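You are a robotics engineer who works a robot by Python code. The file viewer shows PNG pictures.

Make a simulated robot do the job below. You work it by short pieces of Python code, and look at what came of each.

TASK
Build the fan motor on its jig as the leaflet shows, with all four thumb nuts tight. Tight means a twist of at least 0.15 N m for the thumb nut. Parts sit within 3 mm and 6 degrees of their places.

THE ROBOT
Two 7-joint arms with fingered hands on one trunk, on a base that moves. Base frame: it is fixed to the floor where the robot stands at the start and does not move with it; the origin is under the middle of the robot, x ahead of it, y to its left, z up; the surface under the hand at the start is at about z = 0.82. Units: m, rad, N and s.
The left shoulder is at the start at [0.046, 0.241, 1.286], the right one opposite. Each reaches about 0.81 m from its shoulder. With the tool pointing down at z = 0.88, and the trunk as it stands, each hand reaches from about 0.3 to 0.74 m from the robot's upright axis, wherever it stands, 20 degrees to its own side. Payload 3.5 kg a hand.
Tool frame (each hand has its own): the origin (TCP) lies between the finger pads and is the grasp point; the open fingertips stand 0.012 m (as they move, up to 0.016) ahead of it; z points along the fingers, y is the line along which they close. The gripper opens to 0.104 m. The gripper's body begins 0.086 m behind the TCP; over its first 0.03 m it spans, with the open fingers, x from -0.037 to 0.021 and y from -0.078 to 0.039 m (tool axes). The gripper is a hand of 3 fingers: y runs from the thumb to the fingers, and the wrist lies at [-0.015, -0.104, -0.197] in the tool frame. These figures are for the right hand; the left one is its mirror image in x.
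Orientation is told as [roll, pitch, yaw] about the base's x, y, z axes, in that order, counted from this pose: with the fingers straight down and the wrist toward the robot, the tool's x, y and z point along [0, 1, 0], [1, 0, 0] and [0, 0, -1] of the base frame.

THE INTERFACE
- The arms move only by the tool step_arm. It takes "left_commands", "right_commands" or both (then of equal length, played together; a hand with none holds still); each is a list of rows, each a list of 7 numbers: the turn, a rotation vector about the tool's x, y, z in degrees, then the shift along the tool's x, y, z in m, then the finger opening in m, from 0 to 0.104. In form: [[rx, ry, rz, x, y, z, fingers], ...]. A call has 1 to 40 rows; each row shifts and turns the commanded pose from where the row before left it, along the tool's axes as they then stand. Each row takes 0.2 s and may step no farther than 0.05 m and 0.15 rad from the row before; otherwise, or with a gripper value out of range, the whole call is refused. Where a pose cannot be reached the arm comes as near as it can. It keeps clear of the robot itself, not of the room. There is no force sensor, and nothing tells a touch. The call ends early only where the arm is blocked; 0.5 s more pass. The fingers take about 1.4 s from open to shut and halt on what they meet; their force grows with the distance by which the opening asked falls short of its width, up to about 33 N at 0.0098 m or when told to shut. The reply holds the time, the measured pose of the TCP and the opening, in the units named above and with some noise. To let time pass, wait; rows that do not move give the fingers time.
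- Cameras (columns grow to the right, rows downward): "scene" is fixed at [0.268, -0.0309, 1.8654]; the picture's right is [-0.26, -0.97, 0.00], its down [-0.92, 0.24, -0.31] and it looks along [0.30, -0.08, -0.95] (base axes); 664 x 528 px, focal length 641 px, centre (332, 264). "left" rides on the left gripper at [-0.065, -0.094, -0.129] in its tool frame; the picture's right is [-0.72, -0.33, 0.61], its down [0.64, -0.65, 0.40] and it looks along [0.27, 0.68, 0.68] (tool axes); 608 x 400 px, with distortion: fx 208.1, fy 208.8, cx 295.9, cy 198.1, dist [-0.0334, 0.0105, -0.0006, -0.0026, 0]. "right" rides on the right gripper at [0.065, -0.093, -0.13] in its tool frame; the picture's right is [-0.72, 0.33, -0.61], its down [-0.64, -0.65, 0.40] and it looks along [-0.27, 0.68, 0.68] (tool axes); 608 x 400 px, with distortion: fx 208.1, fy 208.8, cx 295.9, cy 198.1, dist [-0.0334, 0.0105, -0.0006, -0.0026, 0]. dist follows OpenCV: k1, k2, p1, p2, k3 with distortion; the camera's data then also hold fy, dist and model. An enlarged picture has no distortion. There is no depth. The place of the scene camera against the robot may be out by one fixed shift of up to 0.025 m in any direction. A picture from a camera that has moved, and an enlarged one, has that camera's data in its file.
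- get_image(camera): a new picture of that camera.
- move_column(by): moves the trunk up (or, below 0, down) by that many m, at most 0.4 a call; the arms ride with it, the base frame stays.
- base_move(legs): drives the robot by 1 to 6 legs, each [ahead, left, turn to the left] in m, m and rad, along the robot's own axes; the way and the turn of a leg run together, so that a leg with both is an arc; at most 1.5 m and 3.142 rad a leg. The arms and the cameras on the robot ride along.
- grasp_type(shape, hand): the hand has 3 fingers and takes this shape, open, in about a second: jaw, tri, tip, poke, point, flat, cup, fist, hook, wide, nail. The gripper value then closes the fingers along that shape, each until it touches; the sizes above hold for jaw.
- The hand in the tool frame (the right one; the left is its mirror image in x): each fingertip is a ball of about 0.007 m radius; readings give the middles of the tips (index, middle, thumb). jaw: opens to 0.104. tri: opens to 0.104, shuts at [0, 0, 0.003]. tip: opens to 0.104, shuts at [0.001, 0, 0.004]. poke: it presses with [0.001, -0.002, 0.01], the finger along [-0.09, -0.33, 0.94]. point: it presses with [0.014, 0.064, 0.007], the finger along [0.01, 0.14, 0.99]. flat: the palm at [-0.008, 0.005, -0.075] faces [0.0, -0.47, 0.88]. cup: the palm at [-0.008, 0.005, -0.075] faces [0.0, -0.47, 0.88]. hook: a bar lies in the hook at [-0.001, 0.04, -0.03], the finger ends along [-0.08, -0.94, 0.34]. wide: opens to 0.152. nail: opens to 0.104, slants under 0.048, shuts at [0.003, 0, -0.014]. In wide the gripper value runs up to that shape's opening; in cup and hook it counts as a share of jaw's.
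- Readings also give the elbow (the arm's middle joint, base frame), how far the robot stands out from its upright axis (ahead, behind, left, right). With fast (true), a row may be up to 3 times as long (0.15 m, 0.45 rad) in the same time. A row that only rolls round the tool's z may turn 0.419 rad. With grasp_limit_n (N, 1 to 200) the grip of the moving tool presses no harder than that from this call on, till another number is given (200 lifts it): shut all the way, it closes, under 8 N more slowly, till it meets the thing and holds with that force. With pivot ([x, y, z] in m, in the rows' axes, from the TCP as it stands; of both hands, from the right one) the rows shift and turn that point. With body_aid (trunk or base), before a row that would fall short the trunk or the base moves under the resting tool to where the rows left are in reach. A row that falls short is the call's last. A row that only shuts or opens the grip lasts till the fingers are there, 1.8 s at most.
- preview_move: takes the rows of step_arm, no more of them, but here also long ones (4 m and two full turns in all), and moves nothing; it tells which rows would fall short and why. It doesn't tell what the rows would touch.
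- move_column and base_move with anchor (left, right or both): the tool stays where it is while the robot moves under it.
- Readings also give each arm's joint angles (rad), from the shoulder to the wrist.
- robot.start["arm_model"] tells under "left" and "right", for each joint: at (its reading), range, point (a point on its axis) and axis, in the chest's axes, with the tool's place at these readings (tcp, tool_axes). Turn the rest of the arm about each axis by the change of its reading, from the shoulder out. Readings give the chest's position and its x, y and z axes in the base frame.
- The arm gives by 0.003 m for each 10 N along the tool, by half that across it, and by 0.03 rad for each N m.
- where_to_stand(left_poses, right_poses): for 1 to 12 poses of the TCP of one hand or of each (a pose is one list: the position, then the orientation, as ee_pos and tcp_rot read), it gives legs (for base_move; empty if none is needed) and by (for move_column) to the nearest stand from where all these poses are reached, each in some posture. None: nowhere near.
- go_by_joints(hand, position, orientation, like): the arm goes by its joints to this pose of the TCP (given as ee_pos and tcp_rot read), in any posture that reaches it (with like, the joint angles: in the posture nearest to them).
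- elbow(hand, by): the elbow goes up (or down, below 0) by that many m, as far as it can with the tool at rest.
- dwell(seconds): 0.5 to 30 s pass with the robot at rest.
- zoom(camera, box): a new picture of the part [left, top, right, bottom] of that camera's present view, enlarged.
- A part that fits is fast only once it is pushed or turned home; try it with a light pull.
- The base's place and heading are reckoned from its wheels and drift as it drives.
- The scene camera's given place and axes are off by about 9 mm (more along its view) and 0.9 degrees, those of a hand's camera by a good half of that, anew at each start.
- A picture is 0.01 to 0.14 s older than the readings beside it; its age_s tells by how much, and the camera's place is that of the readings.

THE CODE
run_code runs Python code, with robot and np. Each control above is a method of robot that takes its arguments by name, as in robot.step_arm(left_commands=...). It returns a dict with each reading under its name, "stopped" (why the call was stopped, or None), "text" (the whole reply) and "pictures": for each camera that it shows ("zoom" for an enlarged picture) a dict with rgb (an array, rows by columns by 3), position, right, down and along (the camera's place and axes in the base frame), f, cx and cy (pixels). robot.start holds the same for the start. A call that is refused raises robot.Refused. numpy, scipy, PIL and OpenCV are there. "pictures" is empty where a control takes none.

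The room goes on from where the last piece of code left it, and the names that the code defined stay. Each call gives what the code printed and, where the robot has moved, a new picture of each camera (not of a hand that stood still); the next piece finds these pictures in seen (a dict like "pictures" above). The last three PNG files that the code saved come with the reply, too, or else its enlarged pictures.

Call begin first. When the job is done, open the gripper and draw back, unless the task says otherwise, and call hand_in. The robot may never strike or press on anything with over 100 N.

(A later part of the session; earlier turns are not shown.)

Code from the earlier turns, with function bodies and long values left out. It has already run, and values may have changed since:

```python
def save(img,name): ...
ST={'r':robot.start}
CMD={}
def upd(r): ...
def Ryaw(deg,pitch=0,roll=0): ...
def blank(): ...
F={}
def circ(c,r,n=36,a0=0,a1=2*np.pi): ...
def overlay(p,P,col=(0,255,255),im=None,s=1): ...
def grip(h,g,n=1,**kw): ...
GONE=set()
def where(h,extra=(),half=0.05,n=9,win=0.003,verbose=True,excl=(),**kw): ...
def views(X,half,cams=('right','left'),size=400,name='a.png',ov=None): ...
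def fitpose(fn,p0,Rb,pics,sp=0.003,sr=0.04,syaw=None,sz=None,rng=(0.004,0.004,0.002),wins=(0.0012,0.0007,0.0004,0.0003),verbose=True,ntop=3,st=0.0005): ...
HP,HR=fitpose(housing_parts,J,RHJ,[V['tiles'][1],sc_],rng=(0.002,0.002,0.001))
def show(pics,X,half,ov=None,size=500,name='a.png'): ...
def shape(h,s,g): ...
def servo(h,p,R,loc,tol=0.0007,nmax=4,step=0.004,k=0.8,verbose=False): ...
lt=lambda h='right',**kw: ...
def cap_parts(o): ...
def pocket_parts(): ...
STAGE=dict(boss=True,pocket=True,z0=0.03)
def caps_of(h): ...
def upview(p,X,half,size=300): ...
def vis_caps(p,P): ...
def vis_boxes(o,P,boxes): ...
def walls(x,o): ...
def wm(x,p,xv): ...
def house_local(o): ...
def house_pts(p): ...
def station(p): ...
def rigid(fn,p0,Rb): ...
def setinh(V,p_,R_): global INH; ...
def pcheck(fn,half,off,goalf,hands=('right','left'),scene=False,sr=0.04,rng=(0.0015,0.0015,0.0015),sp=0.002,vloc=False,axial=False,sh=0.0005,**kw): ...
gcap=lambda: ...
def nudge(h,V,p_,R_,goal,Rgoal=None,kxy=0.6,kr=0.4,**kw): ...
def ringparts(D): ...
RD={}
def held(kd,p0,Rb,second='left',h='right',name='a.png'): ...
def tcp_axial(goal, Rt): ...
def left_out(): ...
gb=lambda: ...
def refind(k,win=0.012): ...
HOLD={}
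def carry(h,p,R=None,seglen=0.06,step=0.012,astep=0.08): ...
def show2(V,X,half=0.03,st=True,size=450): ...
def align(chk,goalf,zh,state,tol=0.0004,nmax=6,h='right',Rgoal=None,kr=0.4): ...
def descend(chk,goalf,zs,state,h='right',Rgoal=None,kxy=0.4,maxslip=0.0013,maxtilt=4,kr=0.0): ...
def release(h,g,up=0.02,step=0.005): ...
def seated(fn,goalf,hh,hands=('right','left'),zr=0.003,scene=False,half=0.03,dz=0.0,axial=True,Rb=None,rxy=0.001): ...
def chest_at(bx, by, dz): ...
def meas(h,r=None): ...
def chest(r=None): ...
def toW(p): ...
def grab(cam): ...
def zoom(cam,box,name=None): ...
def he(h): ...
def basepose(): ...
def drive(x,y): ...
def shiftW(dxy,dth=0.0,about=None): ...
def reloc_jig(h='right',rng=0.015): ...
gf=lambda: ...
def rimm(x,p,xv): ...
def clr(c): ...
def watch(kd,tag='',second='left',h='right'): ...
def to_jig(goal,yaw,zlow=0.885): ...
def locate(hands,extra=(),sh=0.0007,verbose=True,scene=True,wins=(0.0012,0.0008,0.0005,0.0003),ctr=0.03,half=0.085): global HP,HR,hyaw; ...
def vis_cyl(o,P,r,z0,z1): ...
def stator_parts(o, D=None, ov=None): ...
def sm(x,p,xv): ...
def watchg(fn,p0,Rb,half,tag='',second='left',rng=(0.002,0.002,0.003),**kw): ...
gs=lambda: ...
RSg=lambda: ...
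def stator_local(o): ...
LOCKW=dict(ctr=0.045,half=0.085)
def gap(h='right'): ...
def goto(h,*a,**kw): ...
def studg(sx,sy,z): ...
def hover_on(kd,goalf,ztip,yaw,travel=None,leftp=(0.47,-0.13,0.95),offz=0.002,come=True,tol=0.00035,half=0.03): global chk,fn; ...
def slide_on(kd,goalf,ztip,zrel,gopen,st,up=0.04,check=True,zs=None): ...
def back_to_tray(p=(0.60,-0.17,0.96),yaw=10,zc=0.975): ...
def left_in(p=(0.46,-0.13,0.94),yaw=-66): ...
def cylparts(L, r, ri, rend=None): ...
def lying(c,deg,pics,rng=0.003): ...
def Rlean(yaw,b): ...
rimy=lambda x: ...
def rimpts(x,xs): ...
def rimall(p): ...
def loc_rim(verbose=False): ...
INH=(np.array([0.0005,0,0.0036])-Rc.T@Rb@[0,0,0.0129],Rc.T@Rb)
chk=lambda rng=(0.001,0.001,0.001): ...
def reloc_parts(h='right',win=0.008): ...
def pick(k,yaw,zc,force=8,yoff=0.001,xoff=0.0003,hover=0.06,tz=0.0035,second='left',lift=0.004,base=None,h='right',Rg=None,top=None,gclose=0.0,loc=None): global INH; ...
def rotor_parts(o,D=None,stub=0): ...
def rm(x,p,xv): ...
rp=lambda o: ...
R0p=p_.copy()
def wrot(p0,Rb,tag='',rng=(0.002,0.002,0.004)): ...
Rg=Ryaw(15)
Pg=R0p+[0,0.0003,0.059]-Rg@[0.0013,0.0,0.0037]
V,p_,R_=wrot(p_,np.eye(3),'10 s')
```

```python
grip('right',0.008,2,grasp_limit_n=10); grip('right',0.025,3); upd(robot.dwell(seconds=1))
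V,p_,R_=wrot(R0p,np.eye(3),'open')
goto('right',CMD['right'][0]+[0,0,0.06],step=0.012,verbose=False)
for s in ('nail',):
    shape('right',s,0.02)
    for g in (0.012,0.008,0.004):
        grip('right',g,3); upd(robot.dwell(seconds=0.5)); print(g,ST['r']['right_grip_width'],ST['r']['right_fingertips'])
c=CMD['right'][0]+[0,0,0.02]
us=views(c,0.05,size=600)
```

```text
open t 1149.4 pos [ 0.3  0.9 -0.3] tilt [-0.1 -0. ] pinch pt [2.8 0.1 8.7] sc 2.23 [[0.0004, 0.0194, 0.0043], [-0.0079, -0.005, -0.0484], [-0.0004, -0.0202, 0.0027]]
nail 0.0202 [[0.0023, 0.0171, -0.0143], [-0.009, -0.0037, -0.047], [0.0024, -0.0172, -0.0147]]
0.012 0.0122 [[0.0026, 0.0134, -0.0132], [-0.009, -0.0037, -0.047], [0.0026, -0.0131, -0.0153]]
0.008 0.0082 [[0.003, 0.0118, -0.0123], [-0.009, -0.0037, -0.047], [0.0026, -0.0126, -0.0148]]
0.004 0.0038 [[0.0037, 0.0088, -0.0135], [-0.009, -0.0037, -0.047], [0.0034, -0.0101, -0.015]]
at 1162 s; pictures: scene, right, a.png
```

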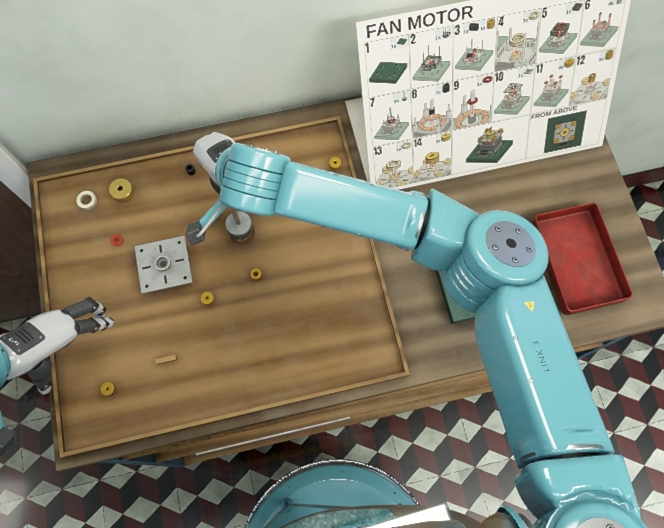

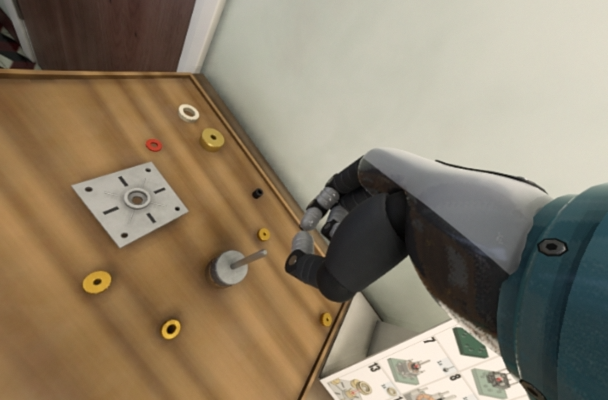

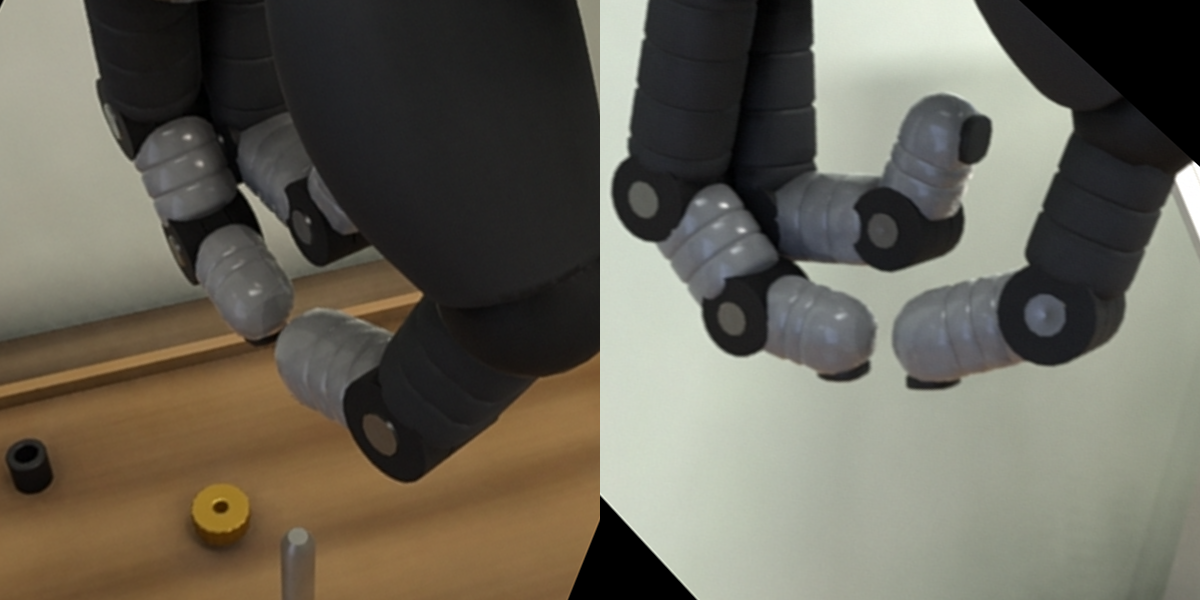

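```python
shape('right','jaw',0.06)
for g in (0.05,0.041,0.037):
    grip('right',g,3); upd(robot.dwell(seconds=0.5)); print(g,ST['r']['right_grip_width'],ST['r']['right_fingertips'])
p,R,_=CMD['right']
pts=np.array([[ -0.0025,0,z] for z in np.arange(0,-0.101,-0.01)])@R.T+p
c=p+R@[0,0,-0.045]
us=views(c,0.075,size=700,ov=lambda u:pts)
print(meas('left'),CMD['left'])
```

```text
jaw 0.0589 [[0.0061, 0.037, 0.0042], [-0.0107, 0.0368, 0.0036], [0.0006, -0.0376, 0.003]]
0.05 0.0498 [[0.0059, 0.0317, 0.0044], [-0.0107, 0.0319, 0.0042], [0.0003, -0.0328, 0.0029]]
0.041 0.0424 [[0.0055, 0.0267, 0.0038], [-0.0106, 0.0277, 0.003], [-0.0014, -0.0284, 0.003]]
0.037 0.0385 [[0.0061, 0.0249, 0.0032], [-0.0104, 0.0262, 0.0035], [-0.0007, -0.0267, 0.0035]]
(array([0.5304, 0.2716, 0.961 ]), array([[ 0.7881,  0.6155,  0.    ],
       [ 0.6155, -0.7881,  0.    ],
       [ 0.    ,  0.    , -1.    ]])) [array([0.53, 0.27, 0.96]), array([[ 0.788 ,  0.6157,  0.    ],
       [ 0.6157, -0.788 ,  0.    ],
       [ 0.    ,  0.    , -1.    ]]), 0.104]
at 1172 s; pictures: scene, right, a.png
```

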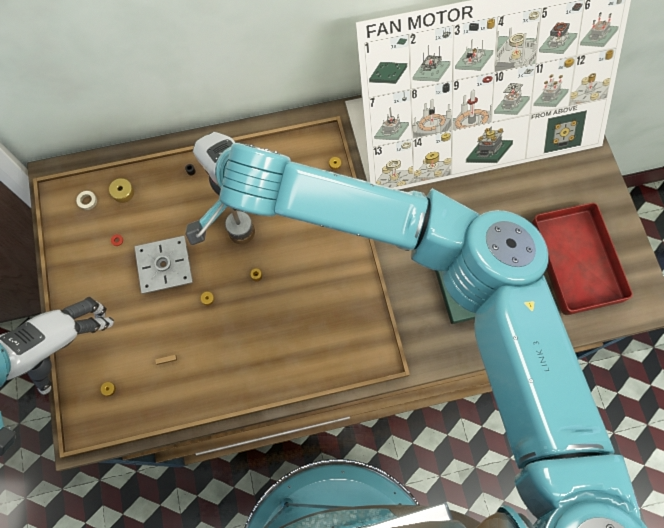

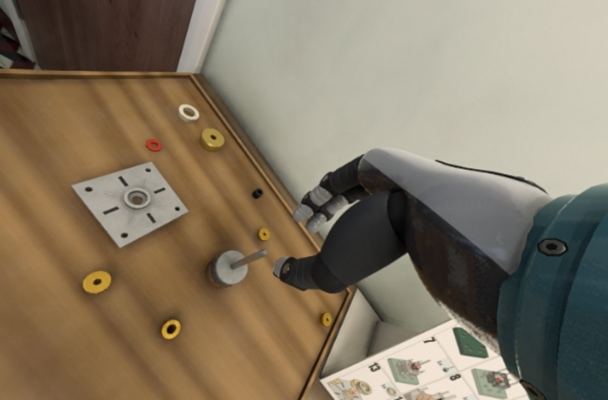

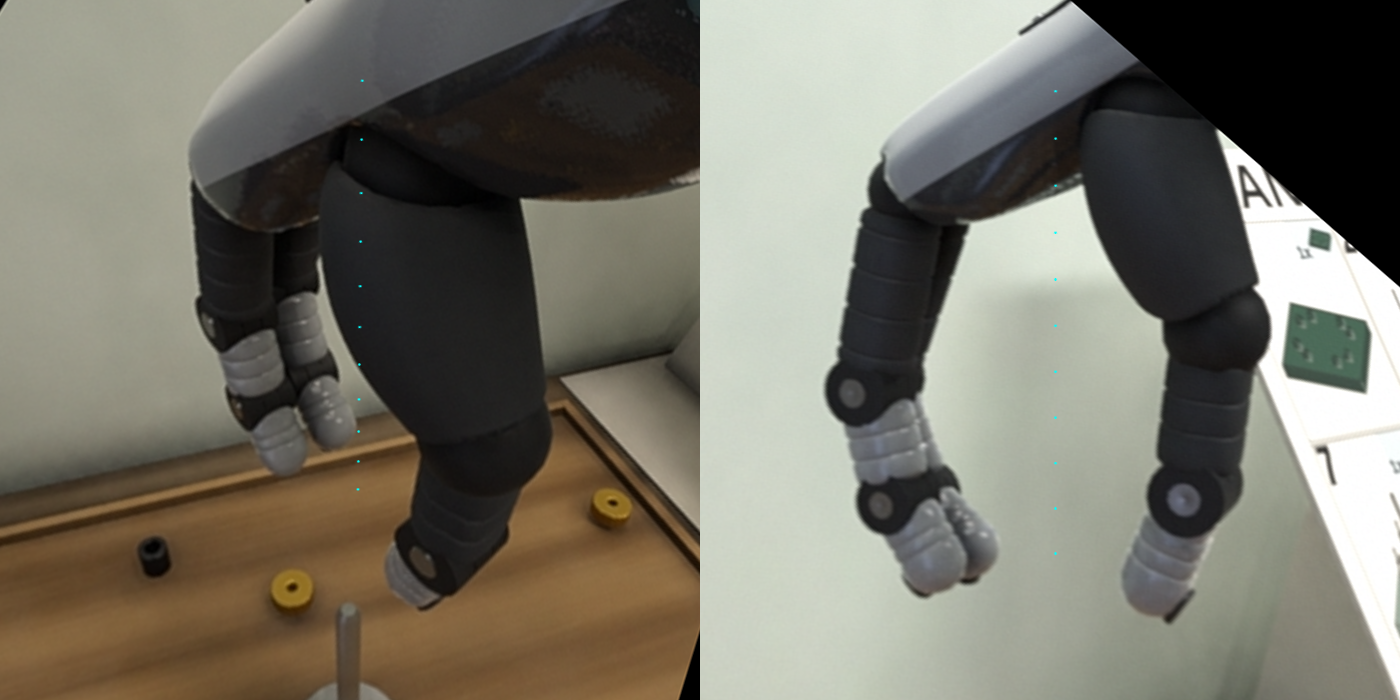

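```python
for s in ('tri','jaw'):
    shape('right',s,0.02)
    for g in (0.010,0.005,0.003,0.0025,0.002,0.0015,0.001,0.0006,0.0):
        grip('right',0.012,2,grasp_limit_n=10); grip('right',g,3); upd(robot.dwell(seconds=0.6)); T=np.array(ST['r']['right_fingertips']); print(s,g,ST['r']['right_grip_width'],(T*1000).round(1).tolist())
    grip('right',0.03,3)
blank()
```

```text
tri 0.0195 [[0.0084, 0.0165, 0.0042], [-0.009, 0.0168, 0.0037], [0.0006, -0.0181, 0.003]]
tri 0.01 0.0102 [[7.9, 12.0, 3.9], [-9.3, 12.5, 2.6], [0.2, -12.7, 3.2]]
tri 0.005 0.0048 [[8.6, 9.0, 5.1], [-8.9, 8.5, 3.5], [-0.7, -9.3, 2.9]]
tri 0.003 0.0027 [[7.9, 9.2, 4.2], [-8.2, 7.8, 3.8], [0.0, -8.9, 2.9]]
tri 0.0025 0.0039 [[8.3, 7.2, 3.6], [-8.6, 9.1, 3.7], [0.1, -8.8, 3.0]]
tri 0.002 0.0 [[8.8, 4.6, 3.7], [-8.5, 3.5, 3.7], [0.5, -1.7, 3.0]]
tri 0.0015 0.0001 [[8.9, 1.7, 4.8], [-8.9, 1.8, 3.4], [0.2, -4.5, 2.9]]
tri 0.001 0.0 [[9.8, 3.0, 4.2], [-9.2, 1.9, 4.0], [0.5, -3.4, 2.8]]
tri 0.0006 0.0 [[7.7, 2.4, 2.4], [-8.8, 2.5, 2.4], [-0.5, -4.7, 2.0]]
tri 0.0 0.0 [[8.4, 3.2, 4.3], [-8.7, 2.4, 3.7], [0.2, -3.6, 1.8]]
jaw 0.0204 [[0.0059, 0.0176, 0.0044], [-0.0113, 0.0166, 0.0037], [-0.0002, -0.0175, 0.0025]]
jaw 0.01 0.0106 [[5.7, 12.5, 4.5], [-11.4, 12.3, 3.6], [0.0, -12.9, 3.0]]
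jaw 0.005 0.0052 [[6.1, 10.1, 3.7], [-10.6, 10.2, 3.8], [-0.1, -10.7, 3.2]]
jaw 0.003 0.005 [[5.6, 7.6, 3.1], [-11.5, 7.6, 4.0], [0.2, -8.3, 3.2]]
jaw 0.0025 0.0019 [[6.1, 7.9, 4.5], [-10.7, 7.5, 4.1], [0.1, -9.0, 2.8]]
jaw 0.002 0.0 [[5.8, 4.7, 3.3], [-12.2, 0.7, 2.8], [-1.6, -3.6, 1.8]]
jaw 0.0015 0.0 [[5.7, 4.0, 4.1], [-10.9, 1.7, 3.1], [-0.9, -3.3, 1.9]]
jaw 0.001 0.0 [[5.7, 4.1, 3.4], [-10.2, 2.5, 3.2], [-1.3, -4.0, 3.5]]
jaw 0.0006 0.0 [[6.3, 5.4, 4.7], [-11.0, 4.2, 2.9], [-1.4, -3.4, 1.8]]
jaw 0.0 0.0 [[5.7, 4.3, 3.9], [-11.1, 2.5, 3.1], [-1.3, -2.9, 1.5]]
at 1241 s; pictures: scene, right, a.png
```

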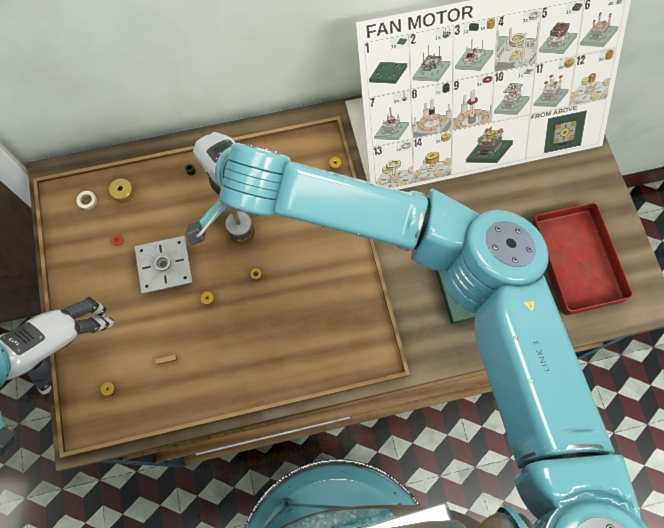

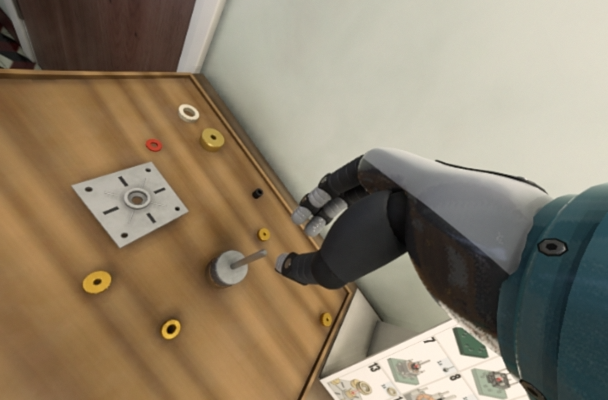

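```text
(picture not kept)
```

```python
shape('right','tri',0.028)
Rg=Ryaw(15); R0p=R0p+[0.0002,0.0006,0]; Pg=R0p+[0,0,0.040]-Rg@[0.0,0.0015,0.0036]
goto('right',Pg+[0,0,0.06],Rg,step=0.015,verbose=False)
V=servo('right',Pg+[0,0,0.055],Rg,lt(),tol=0.0008,nmax=3,k=0.6)
goto('right',Pg,step=0.01,verbose=False)
V=servo('right',Pg,Rg,lt(),tol=0.0005,nmax=5,k=0.6)
def wrot(p0,Rb,tag='',rng=(0.002,0.002,0.004),hp=0.040):
    c=p0+[0,0,0.02]
    V=where('right',[c],half=0.06,verbose=False); pics=[V['tiles'][0],where('left',[c],half=0.06,verbose=False)['tiles'][0]]
    p_,R_=fitpose(rp,p0,Rb,pics,rng=rng,syaw=1e-4,sr=0.03,verbose=False); setinh(V,p_,R_)
    print(tag,'t',ST['r']['clock'],'pos',((p_-R0p)*1000).round(1),'tilt',np.degrees(R_[:2,2]).round(1),'pinch pt',((INH[0]+INH[1]@[0,0,hp])*1000).round(1),'sc %.2f'%fitpose.s,(np.array(ST['r']['right_fingertips'])*1000).round(1).tolist())
    show(pics,c,0.065,fitpose.ov,size=500); return V,p_,R_
grip('right',0.010,2,grasp_limit_n=15); grip('right',0.0022,3); upd(robot.dwell(seconds=1))
V,p_,R_=wrot(R0p,np.eye(3),'closed')
goto('right',CMD['right'][0]+[0,0,0.007],step=0.004,verbose=False); upd(robot.dwell(seconds=1))
V,p_,R_=wrot(R0p+[0,0,0.003],np.eye(3),'lift')
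```

```text
tri 0.028 [[0.0082, 0.021, 0.0033], [-0.0093, 0.0209, 0.0042], [0.0009, -0.0216, 0.0031]]
  servo err [ 0.9 -0.1  0.2] rot 0.20
  servo err [-0.1  0.1 -0.9] rot 0.19
  servo err [-0.1  0.1  0.3] rot 0.33
  servo err [-1.   0.4  0.4] rot 0.34
  servo err [-0.   0.1  0.5] rot 0.35
closed t 1257.9 pos [2.5 0.4 2.2] tilt [ 0.2 -0.5] pinch pt [-0.7  4.3  2.7] sc 1.48 [[9.0, 7.3, 3.5], [-7.6, 9.4, 4.1], [0.0, -8.4, 3.2]]
lift t 1260.8 pos [2.8 0.8 2.8] tilt [1.1 0.6] pinch pt [1.3 4.9 6.6] sc 1.73 [[8.7, 7.7, 4.5], [-7.9, 7.7, 3.4], [0.0, -8.4, 3.2]]
at 1261 s; pictures: scene, right, a.png
```

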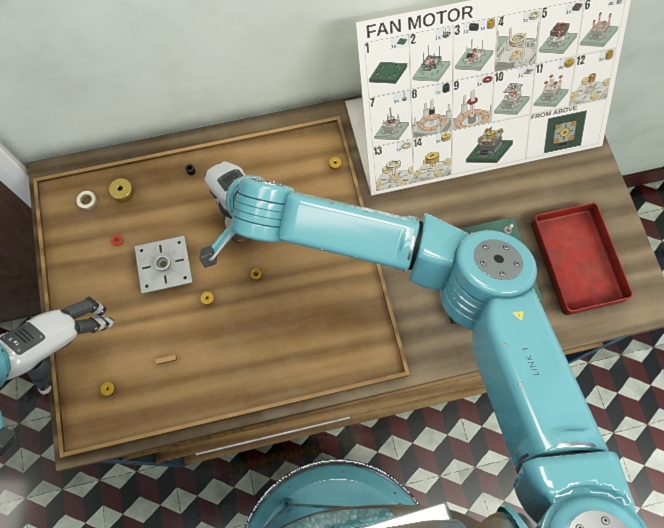

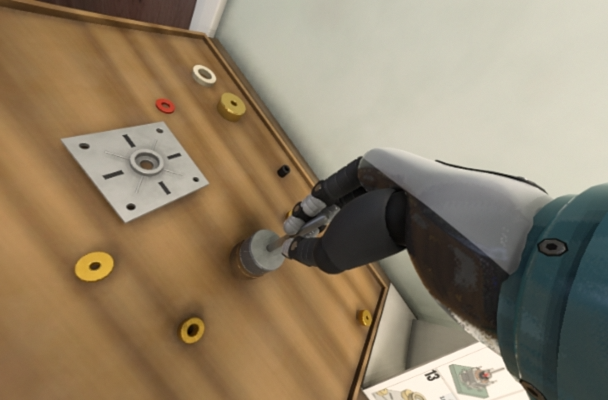

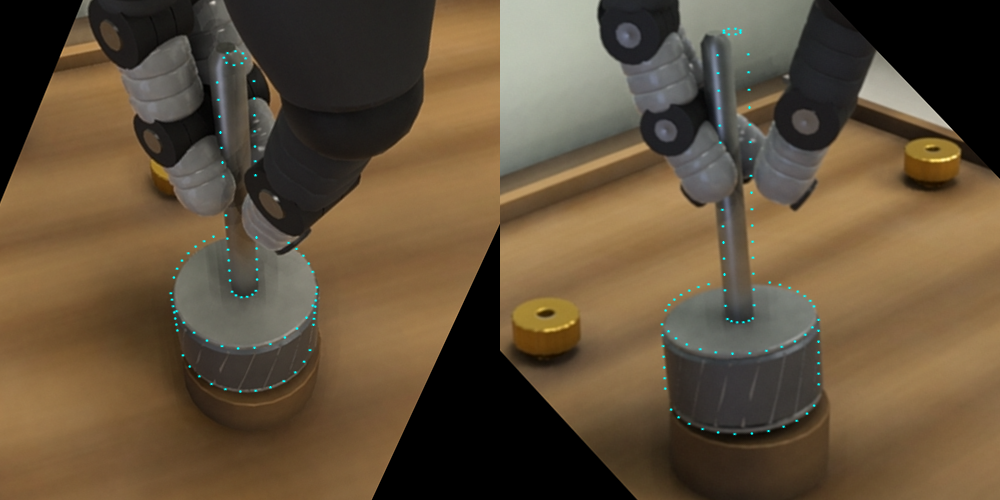

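```python
goto('right',CMD['right'][0]-[0,0,0.009],step=0.003,verbose=False)
for g in (0.008,0.014,0.02,0.03): grip('right',g,2)
upd(robot.dwell(seconds=1))
V,p_,R_=wrot(R0p,np.eye(3),'open')
```

```text
open t 1267.2 pos [ 0.8 -0.8 -0.3] tilt [-0.4  0.3] pinch pt [0.4 1.8 1.6] sc 2.09 [[8.5, 22.2, 3.8], [-8.1, 21.1, 4.6], [-0.5, -22.1, 2.1]]
at 1267 s; pictures: scene, right, a.png
```

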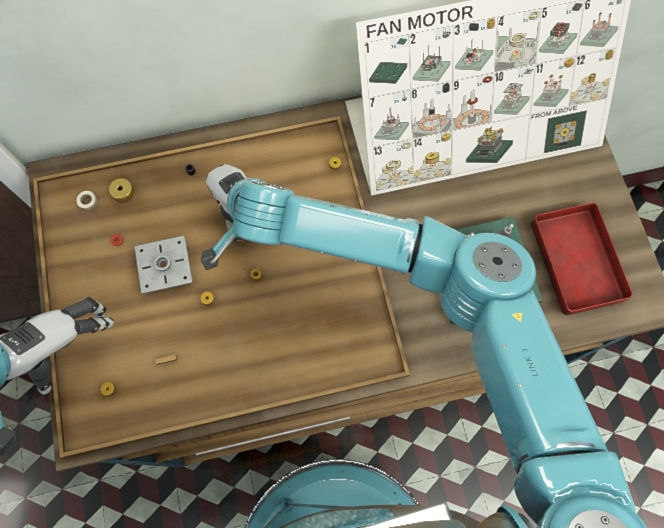

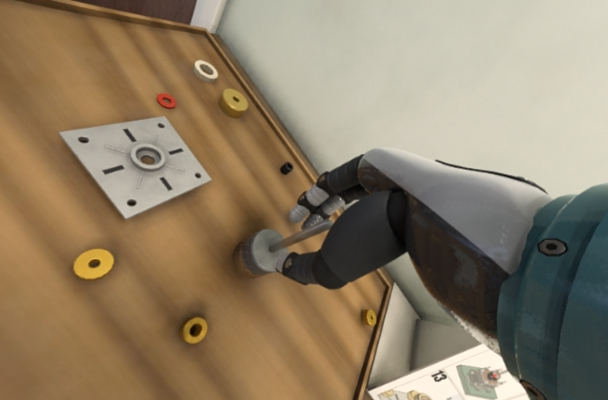

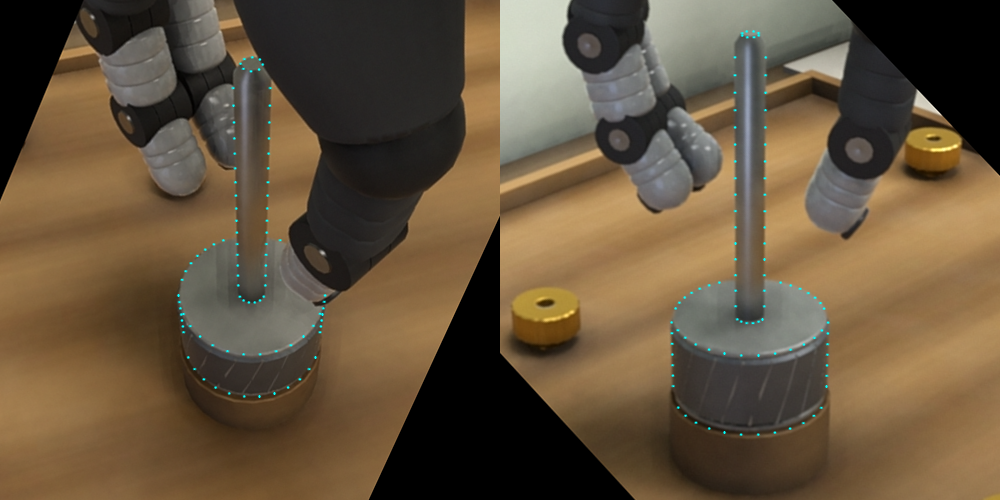

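```python
R0p=np.array([0.6983,0.0192,0.8709])
goto('right',CMD['right'][0]+[0,0,0.075],step=0.012,verbose=False)
shape('right','tip',0.024)
Rg=Rlean(15,-6); Pg=R0p+[0,0,0.049]-Rg@[0.0008,0.0,0.0037]
goto('right',Pg+[0,0,0.05],Rg,step=0.015,verbose=False)
V=servo('right',Pg+[0,0,0.045],Rg,lt(),tol=0.0008,nmax=3,k=0.6)
goto('right',Pg,step=0.01,verbose=False)
V=servo('right',Pg,Rg,lt(),tol=0.0005,nmax=5,k=0.6)
grip('right',0.012,2,grasp_limit_n=14); upd(robot.dwell(seconds=0.6))
V,p_,R_=wrot(R0p,np.eye(3),'pre',hp=0.049)
```

```text
tip 0.0221 [[0.0002, 0.0186, 0.0035], [-0.0079, -0.0039, -0.0468], [0.0004, -0.0207, 0.0028]]
  servo err [ 0.6 -1.4 -0.1] rot 0.32
  servo err [-0.1 -0.2 -0.1] rot 0.24
  servo err [-1.5  0.3 -0.2] rot 0.23
  servo err [ 0.4 -0.2 -0.1] rot 0.22
pre t 1282.7 pos [ 0.8 -0.1  0. ] tilt [-0.2  0.1] pinch pt [1.  0.3 3.5] sc 2.14 [[1.7, 14.2, 4.5], [-7.9, -3.9, -46.8], [-0.4, -13.7, 3.4]]
at 1283 s; pictures: scene, right, a.png
```

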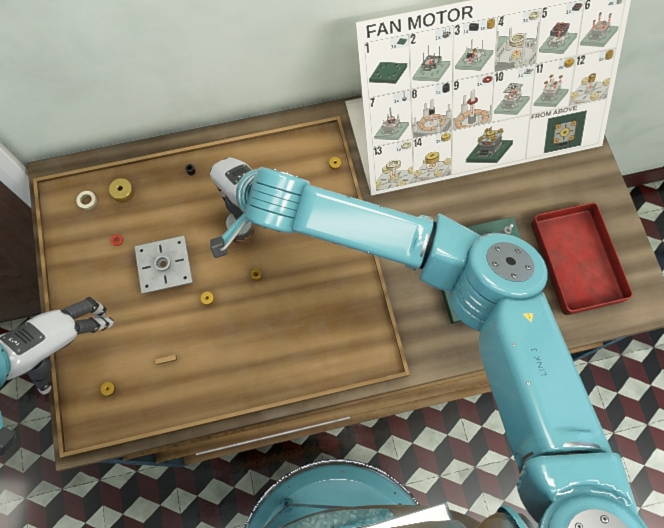

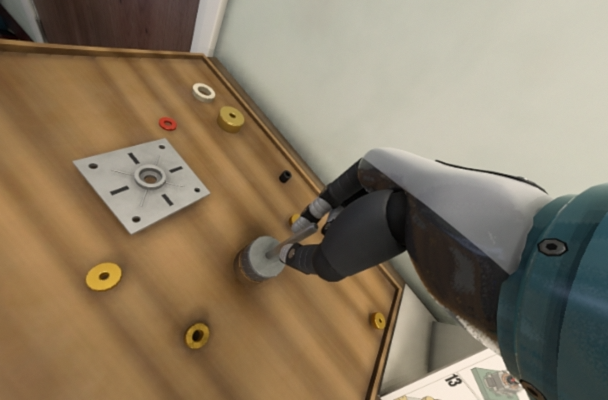

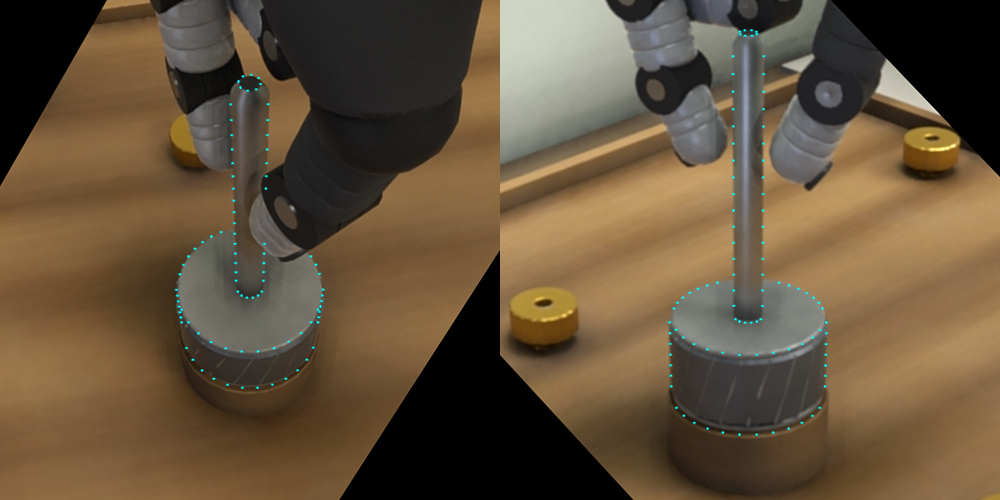

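```python
grip('right',0.0024,3); upd(robot.dwell(seconds=0.5))
V,p_,R_=wrot(R0p,np.eye(3),'closed',hp=0.049)
goto('right',CMD['right'][0]+[0,0,0.011],step=0.004,verbose=False); upd(robot.dwell(seconds=0.5))
V,p_,R_=wrot(R0p+[0,0,0.009],np.eye(3),'lift',hp=0.049)
for i in range(4):
    upd(robot.dwell(seconds=5))
    V,p_,R_=wrot(p_-[0,0,0.001],np.eye(3),'hold',hp=0.049)
```

```text
closed t 1285.6 pos [ 0.1  0.3 -0.1] tilt [ 0.1 -0.1] pinch pt [ 1.1 -0.3  3.7] sc 2.09 [[1.7, 8.0, 3.4], [-8.6, -1.8, -58.0], [-0.2, -9.2, 2.8]]
lift t 1288.2 pos [-1.4  0.8  3.3] tilt [ 0.1 -0.1] pinch pt [ 1.1 -2.1 11.4] sc 1.54 [[1.1, 7.7, 4.0], [-8.9, -2.2, -58.5], [1.2, -10.8, 2.8]]
hold t 1294.2 pos [0.2 0.3 0. ] tilt [0. 0.] pinch pt [-0.1 -0.8 15.1] sc 2.09 [[0.9, 7.3, 3.7], [-8.8, -3.5, -53.9], [-0.7, -10.2, 3.3]]
hold t 1300.2 pos [0.6 0.4 0.2] tilt [-0.3  0.4] pinch pt [ 0.5 -0.6 14.7] sc 2.11 [[1.8, 9.0, 3.8], [-8.2, -2.2, -58.7], [0.5, -10.0, 2.1]]
hold t 1306.3 pos [0.1 0.8 0.1] tilt [0.1 0.4] pinch pt [ 0.8 -0.5 14.8] sc 2.08 [[1.8, 9.0, 3.8], [-8.2, -2.2, -58.7], [1.9, -10.1, 1.1]]
hold t 1312.3 pos [0.1 0.8 0.2] tilt [0.  0.2] pinch pt [ 0.6 -0.6 14.8] sc 2.11 [[1.8, 9.0, 3.8], [-8.2, -2.2, -58.7], [1.2, -10.1, 1.0]]
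at 1312 s; pictures: scene, right, a.png
```

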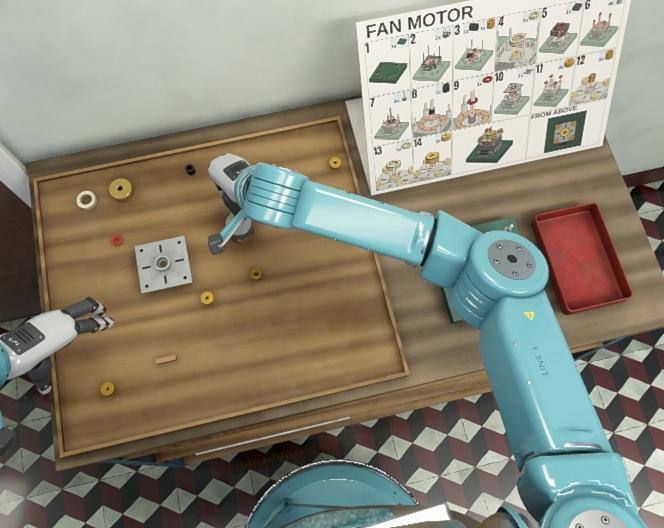

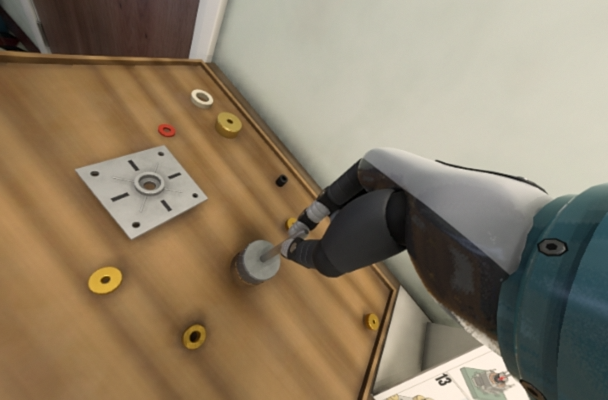

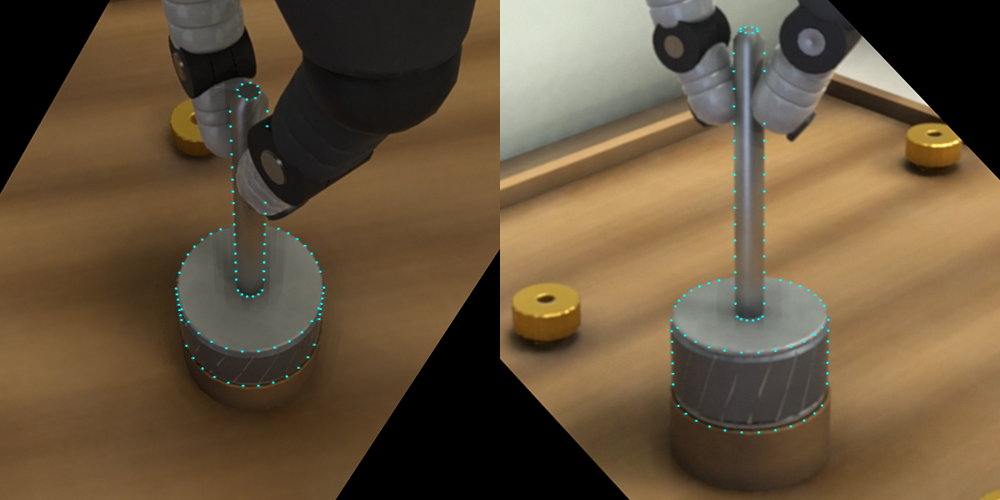

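```python
grip('right',0.012,2); grip('right',0.03,3); upd(robot.dwell(seconds=0.7))
V,p_,R_=wrot(R0p,np.eye(3),'open',hp=0.049)
goto('right',CMD['right'][0]+[0,0,0.06],step=0.012,verbose=False)
shape('right','tri',0.06)
goto('right',[0.60,-0.17,0.99],Ryaw(5),verbose=False)
goto('right',[HP[0]+0.02,HP[1]-0.03,0.975],Ryaw(0),verbose=False)
Vs=locate(['right'],[(HP+[0,0,0.05],0.055)],**LOCKW)
t=Vs['right']['tiles'][1]
u=upview(t,HP+[0,0,0.05],0.055,900); save(u['rgb'],'a.png')
```

```text
open t 1316.7 pos [ 0.2  0.6 -0.1] tilt [-0.2  0. ] pinch pt [ 0.4 -0.8 14.4] sc 2.11 [[0.4, 21.5, 4.3], [-8.1, -4.4, -47.2], [0.7, -22.7, 2.9]]
tri 0.0594 [[0.0082, 0.0355, 0.004], [-0.0092, 0.037, 0.0039], [0.0006, -0.0376, 0.0028]]
  housing [ 0.25 -0.5 ] 88.45 [(182, 231), (224, 281)]  right true-cmd [3.9 0.9 0.6]
at 1327 s; pictures: scene, right, a.png
```

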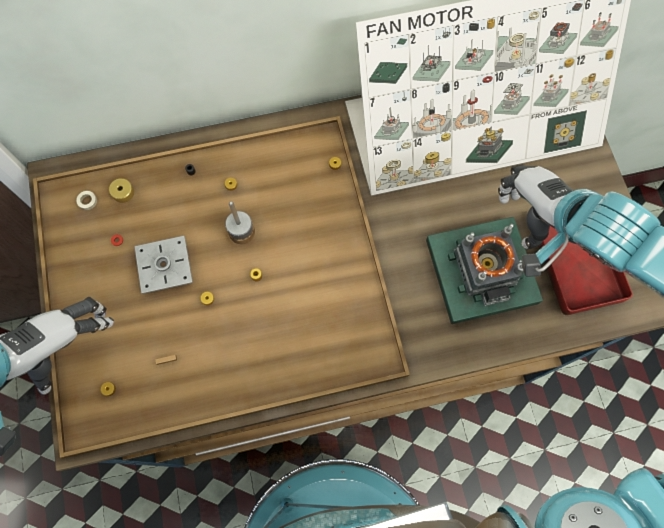

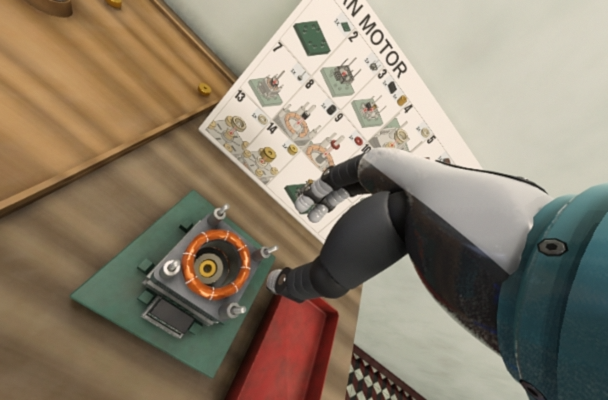

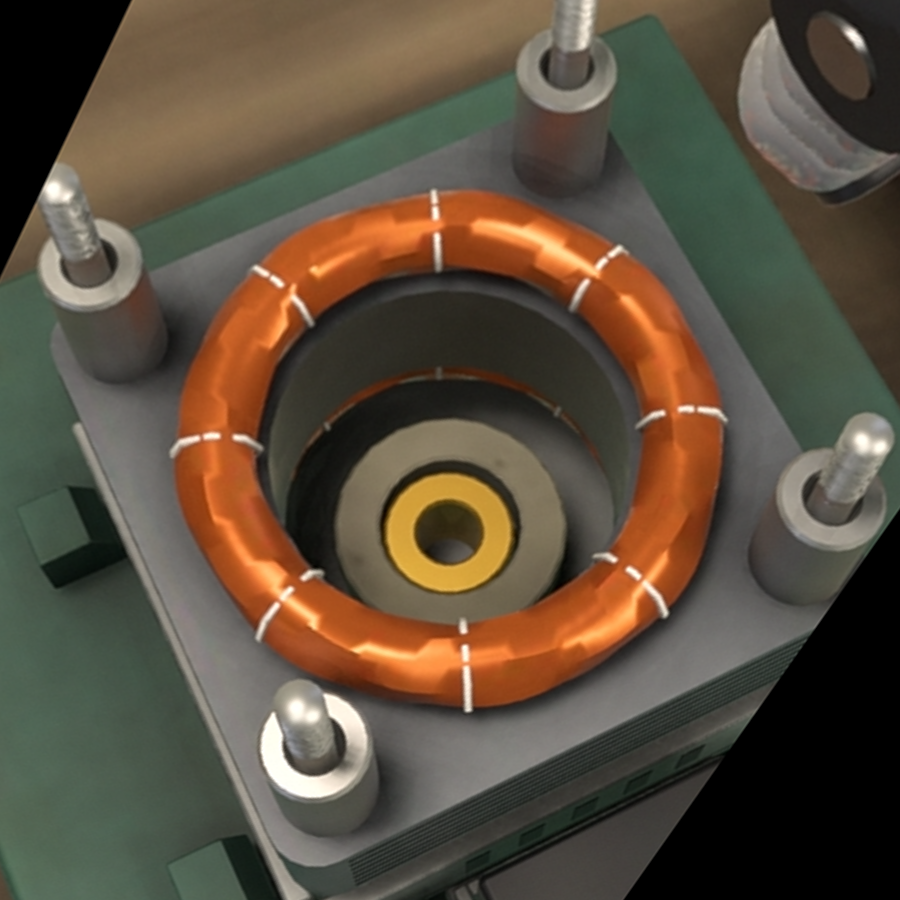

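```python
def bore(o):
    a=np.arctan2(o[1],o[0]); return [circ([0,0,0.0493],BR,14,a+np.pi-0.9,a+np.pi+0.9),circ([0,0,0.025],BR,10,a+np.pi-0.6,a+np.pi+0.6)]
for BR in (0.0215,0.022,0.0225,0.023):
    p_,R_=fitpose(bore,HP,np.eye(3),[t],sr=1e-4,syaw=1e-4,sz=1e-4,rng=(0.002,0.002,0),verbose=False); print(BR,((p_-HP)*1000).round(2),fitpose.s)
p_,R_=fitpose(lambda o:[circ([0,0,0.021],0.0043,16),circ([0,0,0.021],0.0088,20)],HP,np.eye(3),[t],sr=1e-4,syaw=1e-4,sz=1e-4,rng=(0.002,0.002,0),verbose=False); print('bush',((p_-HP)*1000).round(2),fitpose.s)
LB=-17
Rg=Rlean(15,LB); Pg=R0p+[0,0,-0.0062]-Rg@[0.0,0.0006,0.0035]
goto('right',[0.56,-0.30,1.0],verbose=False)
r=goto('right',[Pg[0],Pg[1],1.0],Rg)
goto('right',Pg+[0,0,0.085],step=0.015,verbose=False)
V=servo('right',Pg+[0,0,0.08],Rg,lt(),tol=0.001,nmax=3,k=0.7)
goto('right',Pg+[0,0,0.02],step=0.01,verbose=False)
V=servo('right',Pg+[0,0,0.015],Rg,lt(),tol=0.0007,nmax=3,k=0.6)
V,p_,R_=wrot(R0p,np.eye(3),'pre',hp=-0.0062)
```

```text
0.0215 [ 0.83 -0.11 -0.  ] 2.5034212308608335
0.022 [ 0.71  0.42 -0.  ] 2.524969038695376
0.0225 [0.38 0.8  0.  ] 2.5248205630936926
0.023 [-0.01  1.21 -0.  ] 2.5173597359942073
bush [-0.33  0.73  0.  ] 4.420772668029322
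right at [0.7006 0.0161 0.9979] err mm [ 2.7 -1.9 -2.1] rot err deg [-0.07  0.1  -0.09] grip 0.0594 t 1330.6
  servo err [ 1.2  0.5 -0.4] rot 0.12
  servo err [ 0.2  0.7 -0.7] rot 0.12
  servo err [-0.6  1.  -0.1] rot 0.11
  servo err [-0.6  0.9 -0. ] rot 0.13
  servo err [ 0.2 -0.3 -0. ] rot 0.14
pre t 1339.4 pos [0.1 0.8 0.1] tilt [-0.2 -0.1] pinch pt [-3.3  0.8 18. ] sc 2.07 [[8.2, 35.5, 4.0], [-9.2, 37.0, 3.9], [0.6, -37.6, 2.8]]
at 1339 s; pictures: scene, right, a.png
```

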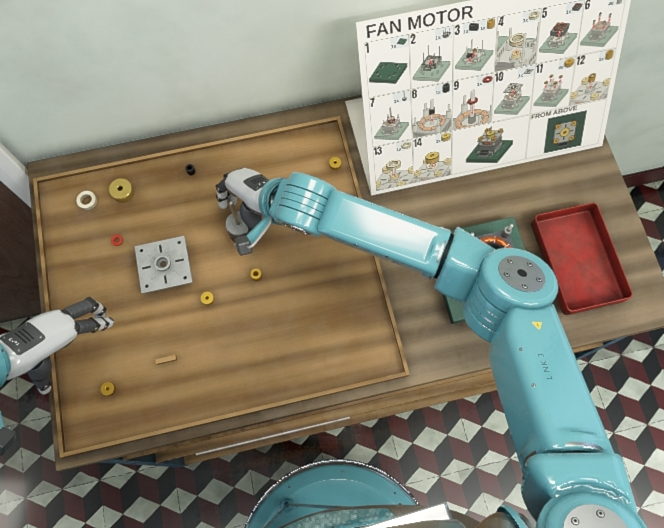

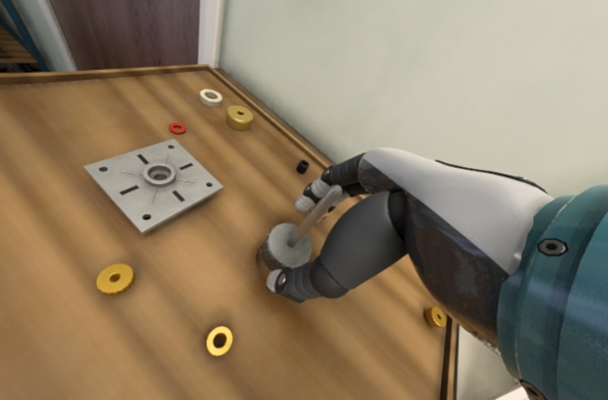

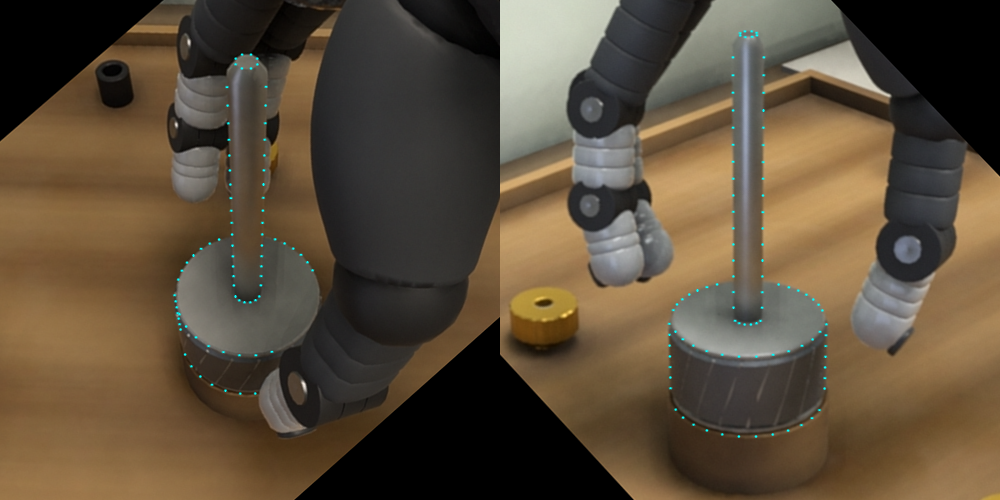

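```python
Pg=Pg+[0.0001,0.0007,0]
goto('right',Pg+[0,0,0.005],step=0.004,verbose=False)
V=servo('right',Pg,Rg,lt(),tol=0.0006,nmax=4,k=0.6,step=0.002)
V,p_,R_=wrot(R0p,np.eye(3),'pre',hp=-0.0062)
u1=views(R0p+[0,0,0.04],0.06,size=500,name=None)
grip('right',0.046,2,grasp_limit_n=25); grip('right',0.030,3); upd(robot.dwell(seconds=0.7))
V,p_,R_=wrot(R0p,np.eye(3),'closed',hp=-0.0062)
goto('right',CMD['right'][0]+[0,0,0.011],step=0.004,verbose=False); upd(robot.dwell(seconds=0.5))
V,p_,R_=wrot(R0p+[0,0,0.010],np.eye(3),'lift',hp=-0.0062)
for i in range(3):
    upd(robot.dwell(seconds=5))
    V,p_,R_=wrot(p_,np.eye(3),'hold',hp=-0.0062)
print(ST['r']['right_grip_width'])
save(np.hstack([u['rgb'] for u in u1]),'b.png')
```

```text
servo err [-0.  -0.1 -0.7] rot 0.11
  servo err [-0.2 -0.3 -0.1] rot 0.35
pre t 1344.0 pos [0.1 0.7 0.2] tilt [-0.1  0. ] pinch pt [0.5 0.8 3.3] sc 2.26 [[8.2, 35.5, 4.0], [-9.2, 37.0, 3.9], [0.6, -37.6, 2.8]]
closed t 1348.4 pos [0.1 0.7 0.2] tilt [-0.2 -0. ] pinch pt [0.6 0.7 3.3] sc 2.10 [[9.0, 25.1, 3.5], [-8.8, 24.6, 3.4], [0.3, -26.1, 3.9]]
lift t 1350.8 pos [ 1.6  0.4 11.4] tilt [-0.  -0.4] pinch pt [0.4 0.7 3.6] sc 2.19 [[9.0, 25.1, 3.5], [-8.8, 24.6, 3.4], [0.3, -26.1, 3.9]]
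hold t 1356.9 pos [ 1.8  0.6 11.3] tilt [ 0.9 -1.3] pinch pt [0.7 0.8 3.8] sc 2.10 [[7.6, 25.5, 3.7], [-9.2, 25.9, 5.0], [1.4, -26.3, 2.9]]
hold t 1362.9 pos [ 1.7  0.1 11. ] tilt [ 0.7 -1.6] pinch pt [0.3 0.7 3.9] sc 2.18 [[8.5, 25.1, 4.0], [-9.0, 24.1, 4.2], [-0.3, -25.5, 2.8]]
hold t 1368.9 pos [ 1.6  0.3 11.1] tilt [ 0.8 -1.6] pinch pt [0.5 0.6 3.9] sc 2.15 [[8.5, 25.1, 4.0], [-9.0, 24.1, 4.2], [0.8, -26.6, 2.9]]
0.0341
at 1369 s; pictures: scene, right, a.png, b.png
```

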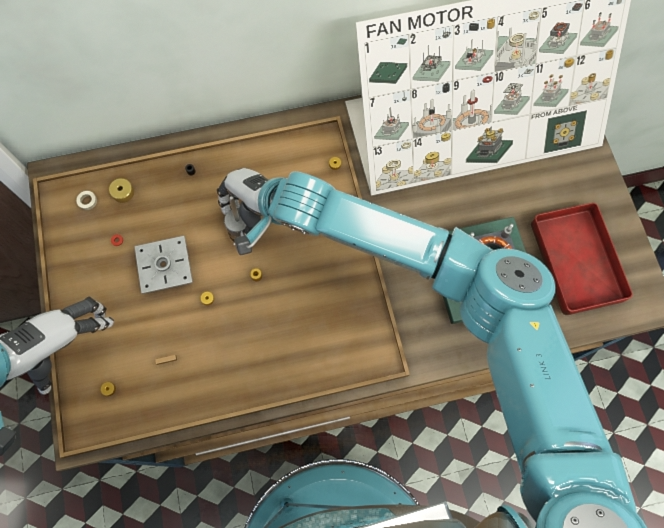

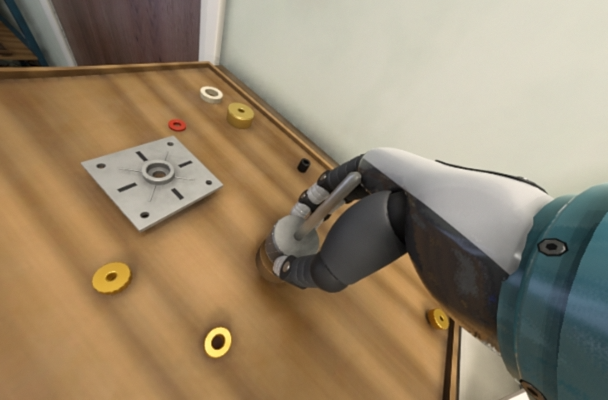

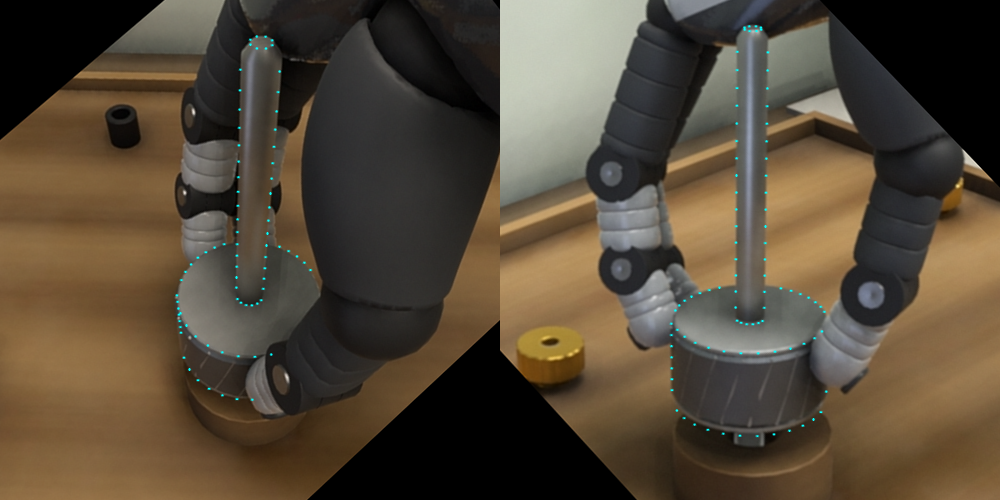

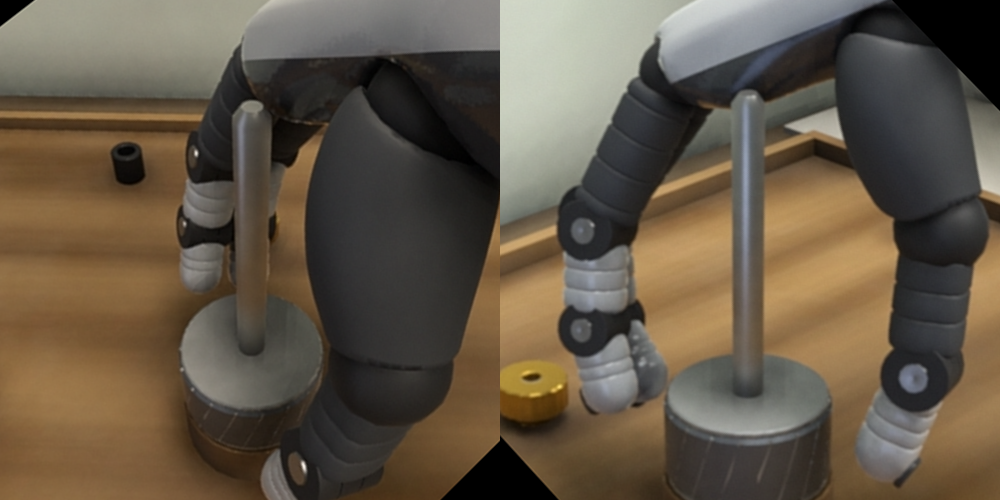

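```python
HOLD['right']=0.0322
goto('right',CMD['right'][0]+[0,0,0.034],step=0.005,verbose=False); upd(robot.dwell(seconds=0.5))
V,p_,R_=wrot(p_+[0,0,0.034],R_,'out',hp=-0.0062)
VL=where('left',[p_-[0,0,0.025]],half=0.04,verbose=False)
u=upview(VL['tiles'][0],p_-[0,0,0.025],0.04,800)
pts=np.array([p_+R_@[0,0,-z] for z in np.arange(0.024,0.0521,0.004)])
save(overlay(u,np.vstack([pts,fitpose.ov(u)])),'a.png'); print(gap('right'))
```

```text
out t 1372.1 pos [-0.3 -0.  44.2] tilt [ 0.9 -1.8] pinch pt [0.5 0.5 4. ] sc 2.14 [[8.5, 25.1, 4.0], [-9.0, 24.1, 4.2], [0.8, -26.6, 2.9]]
0.051699999999999996
at 1373 s; pictures: scene, right, a.png
```

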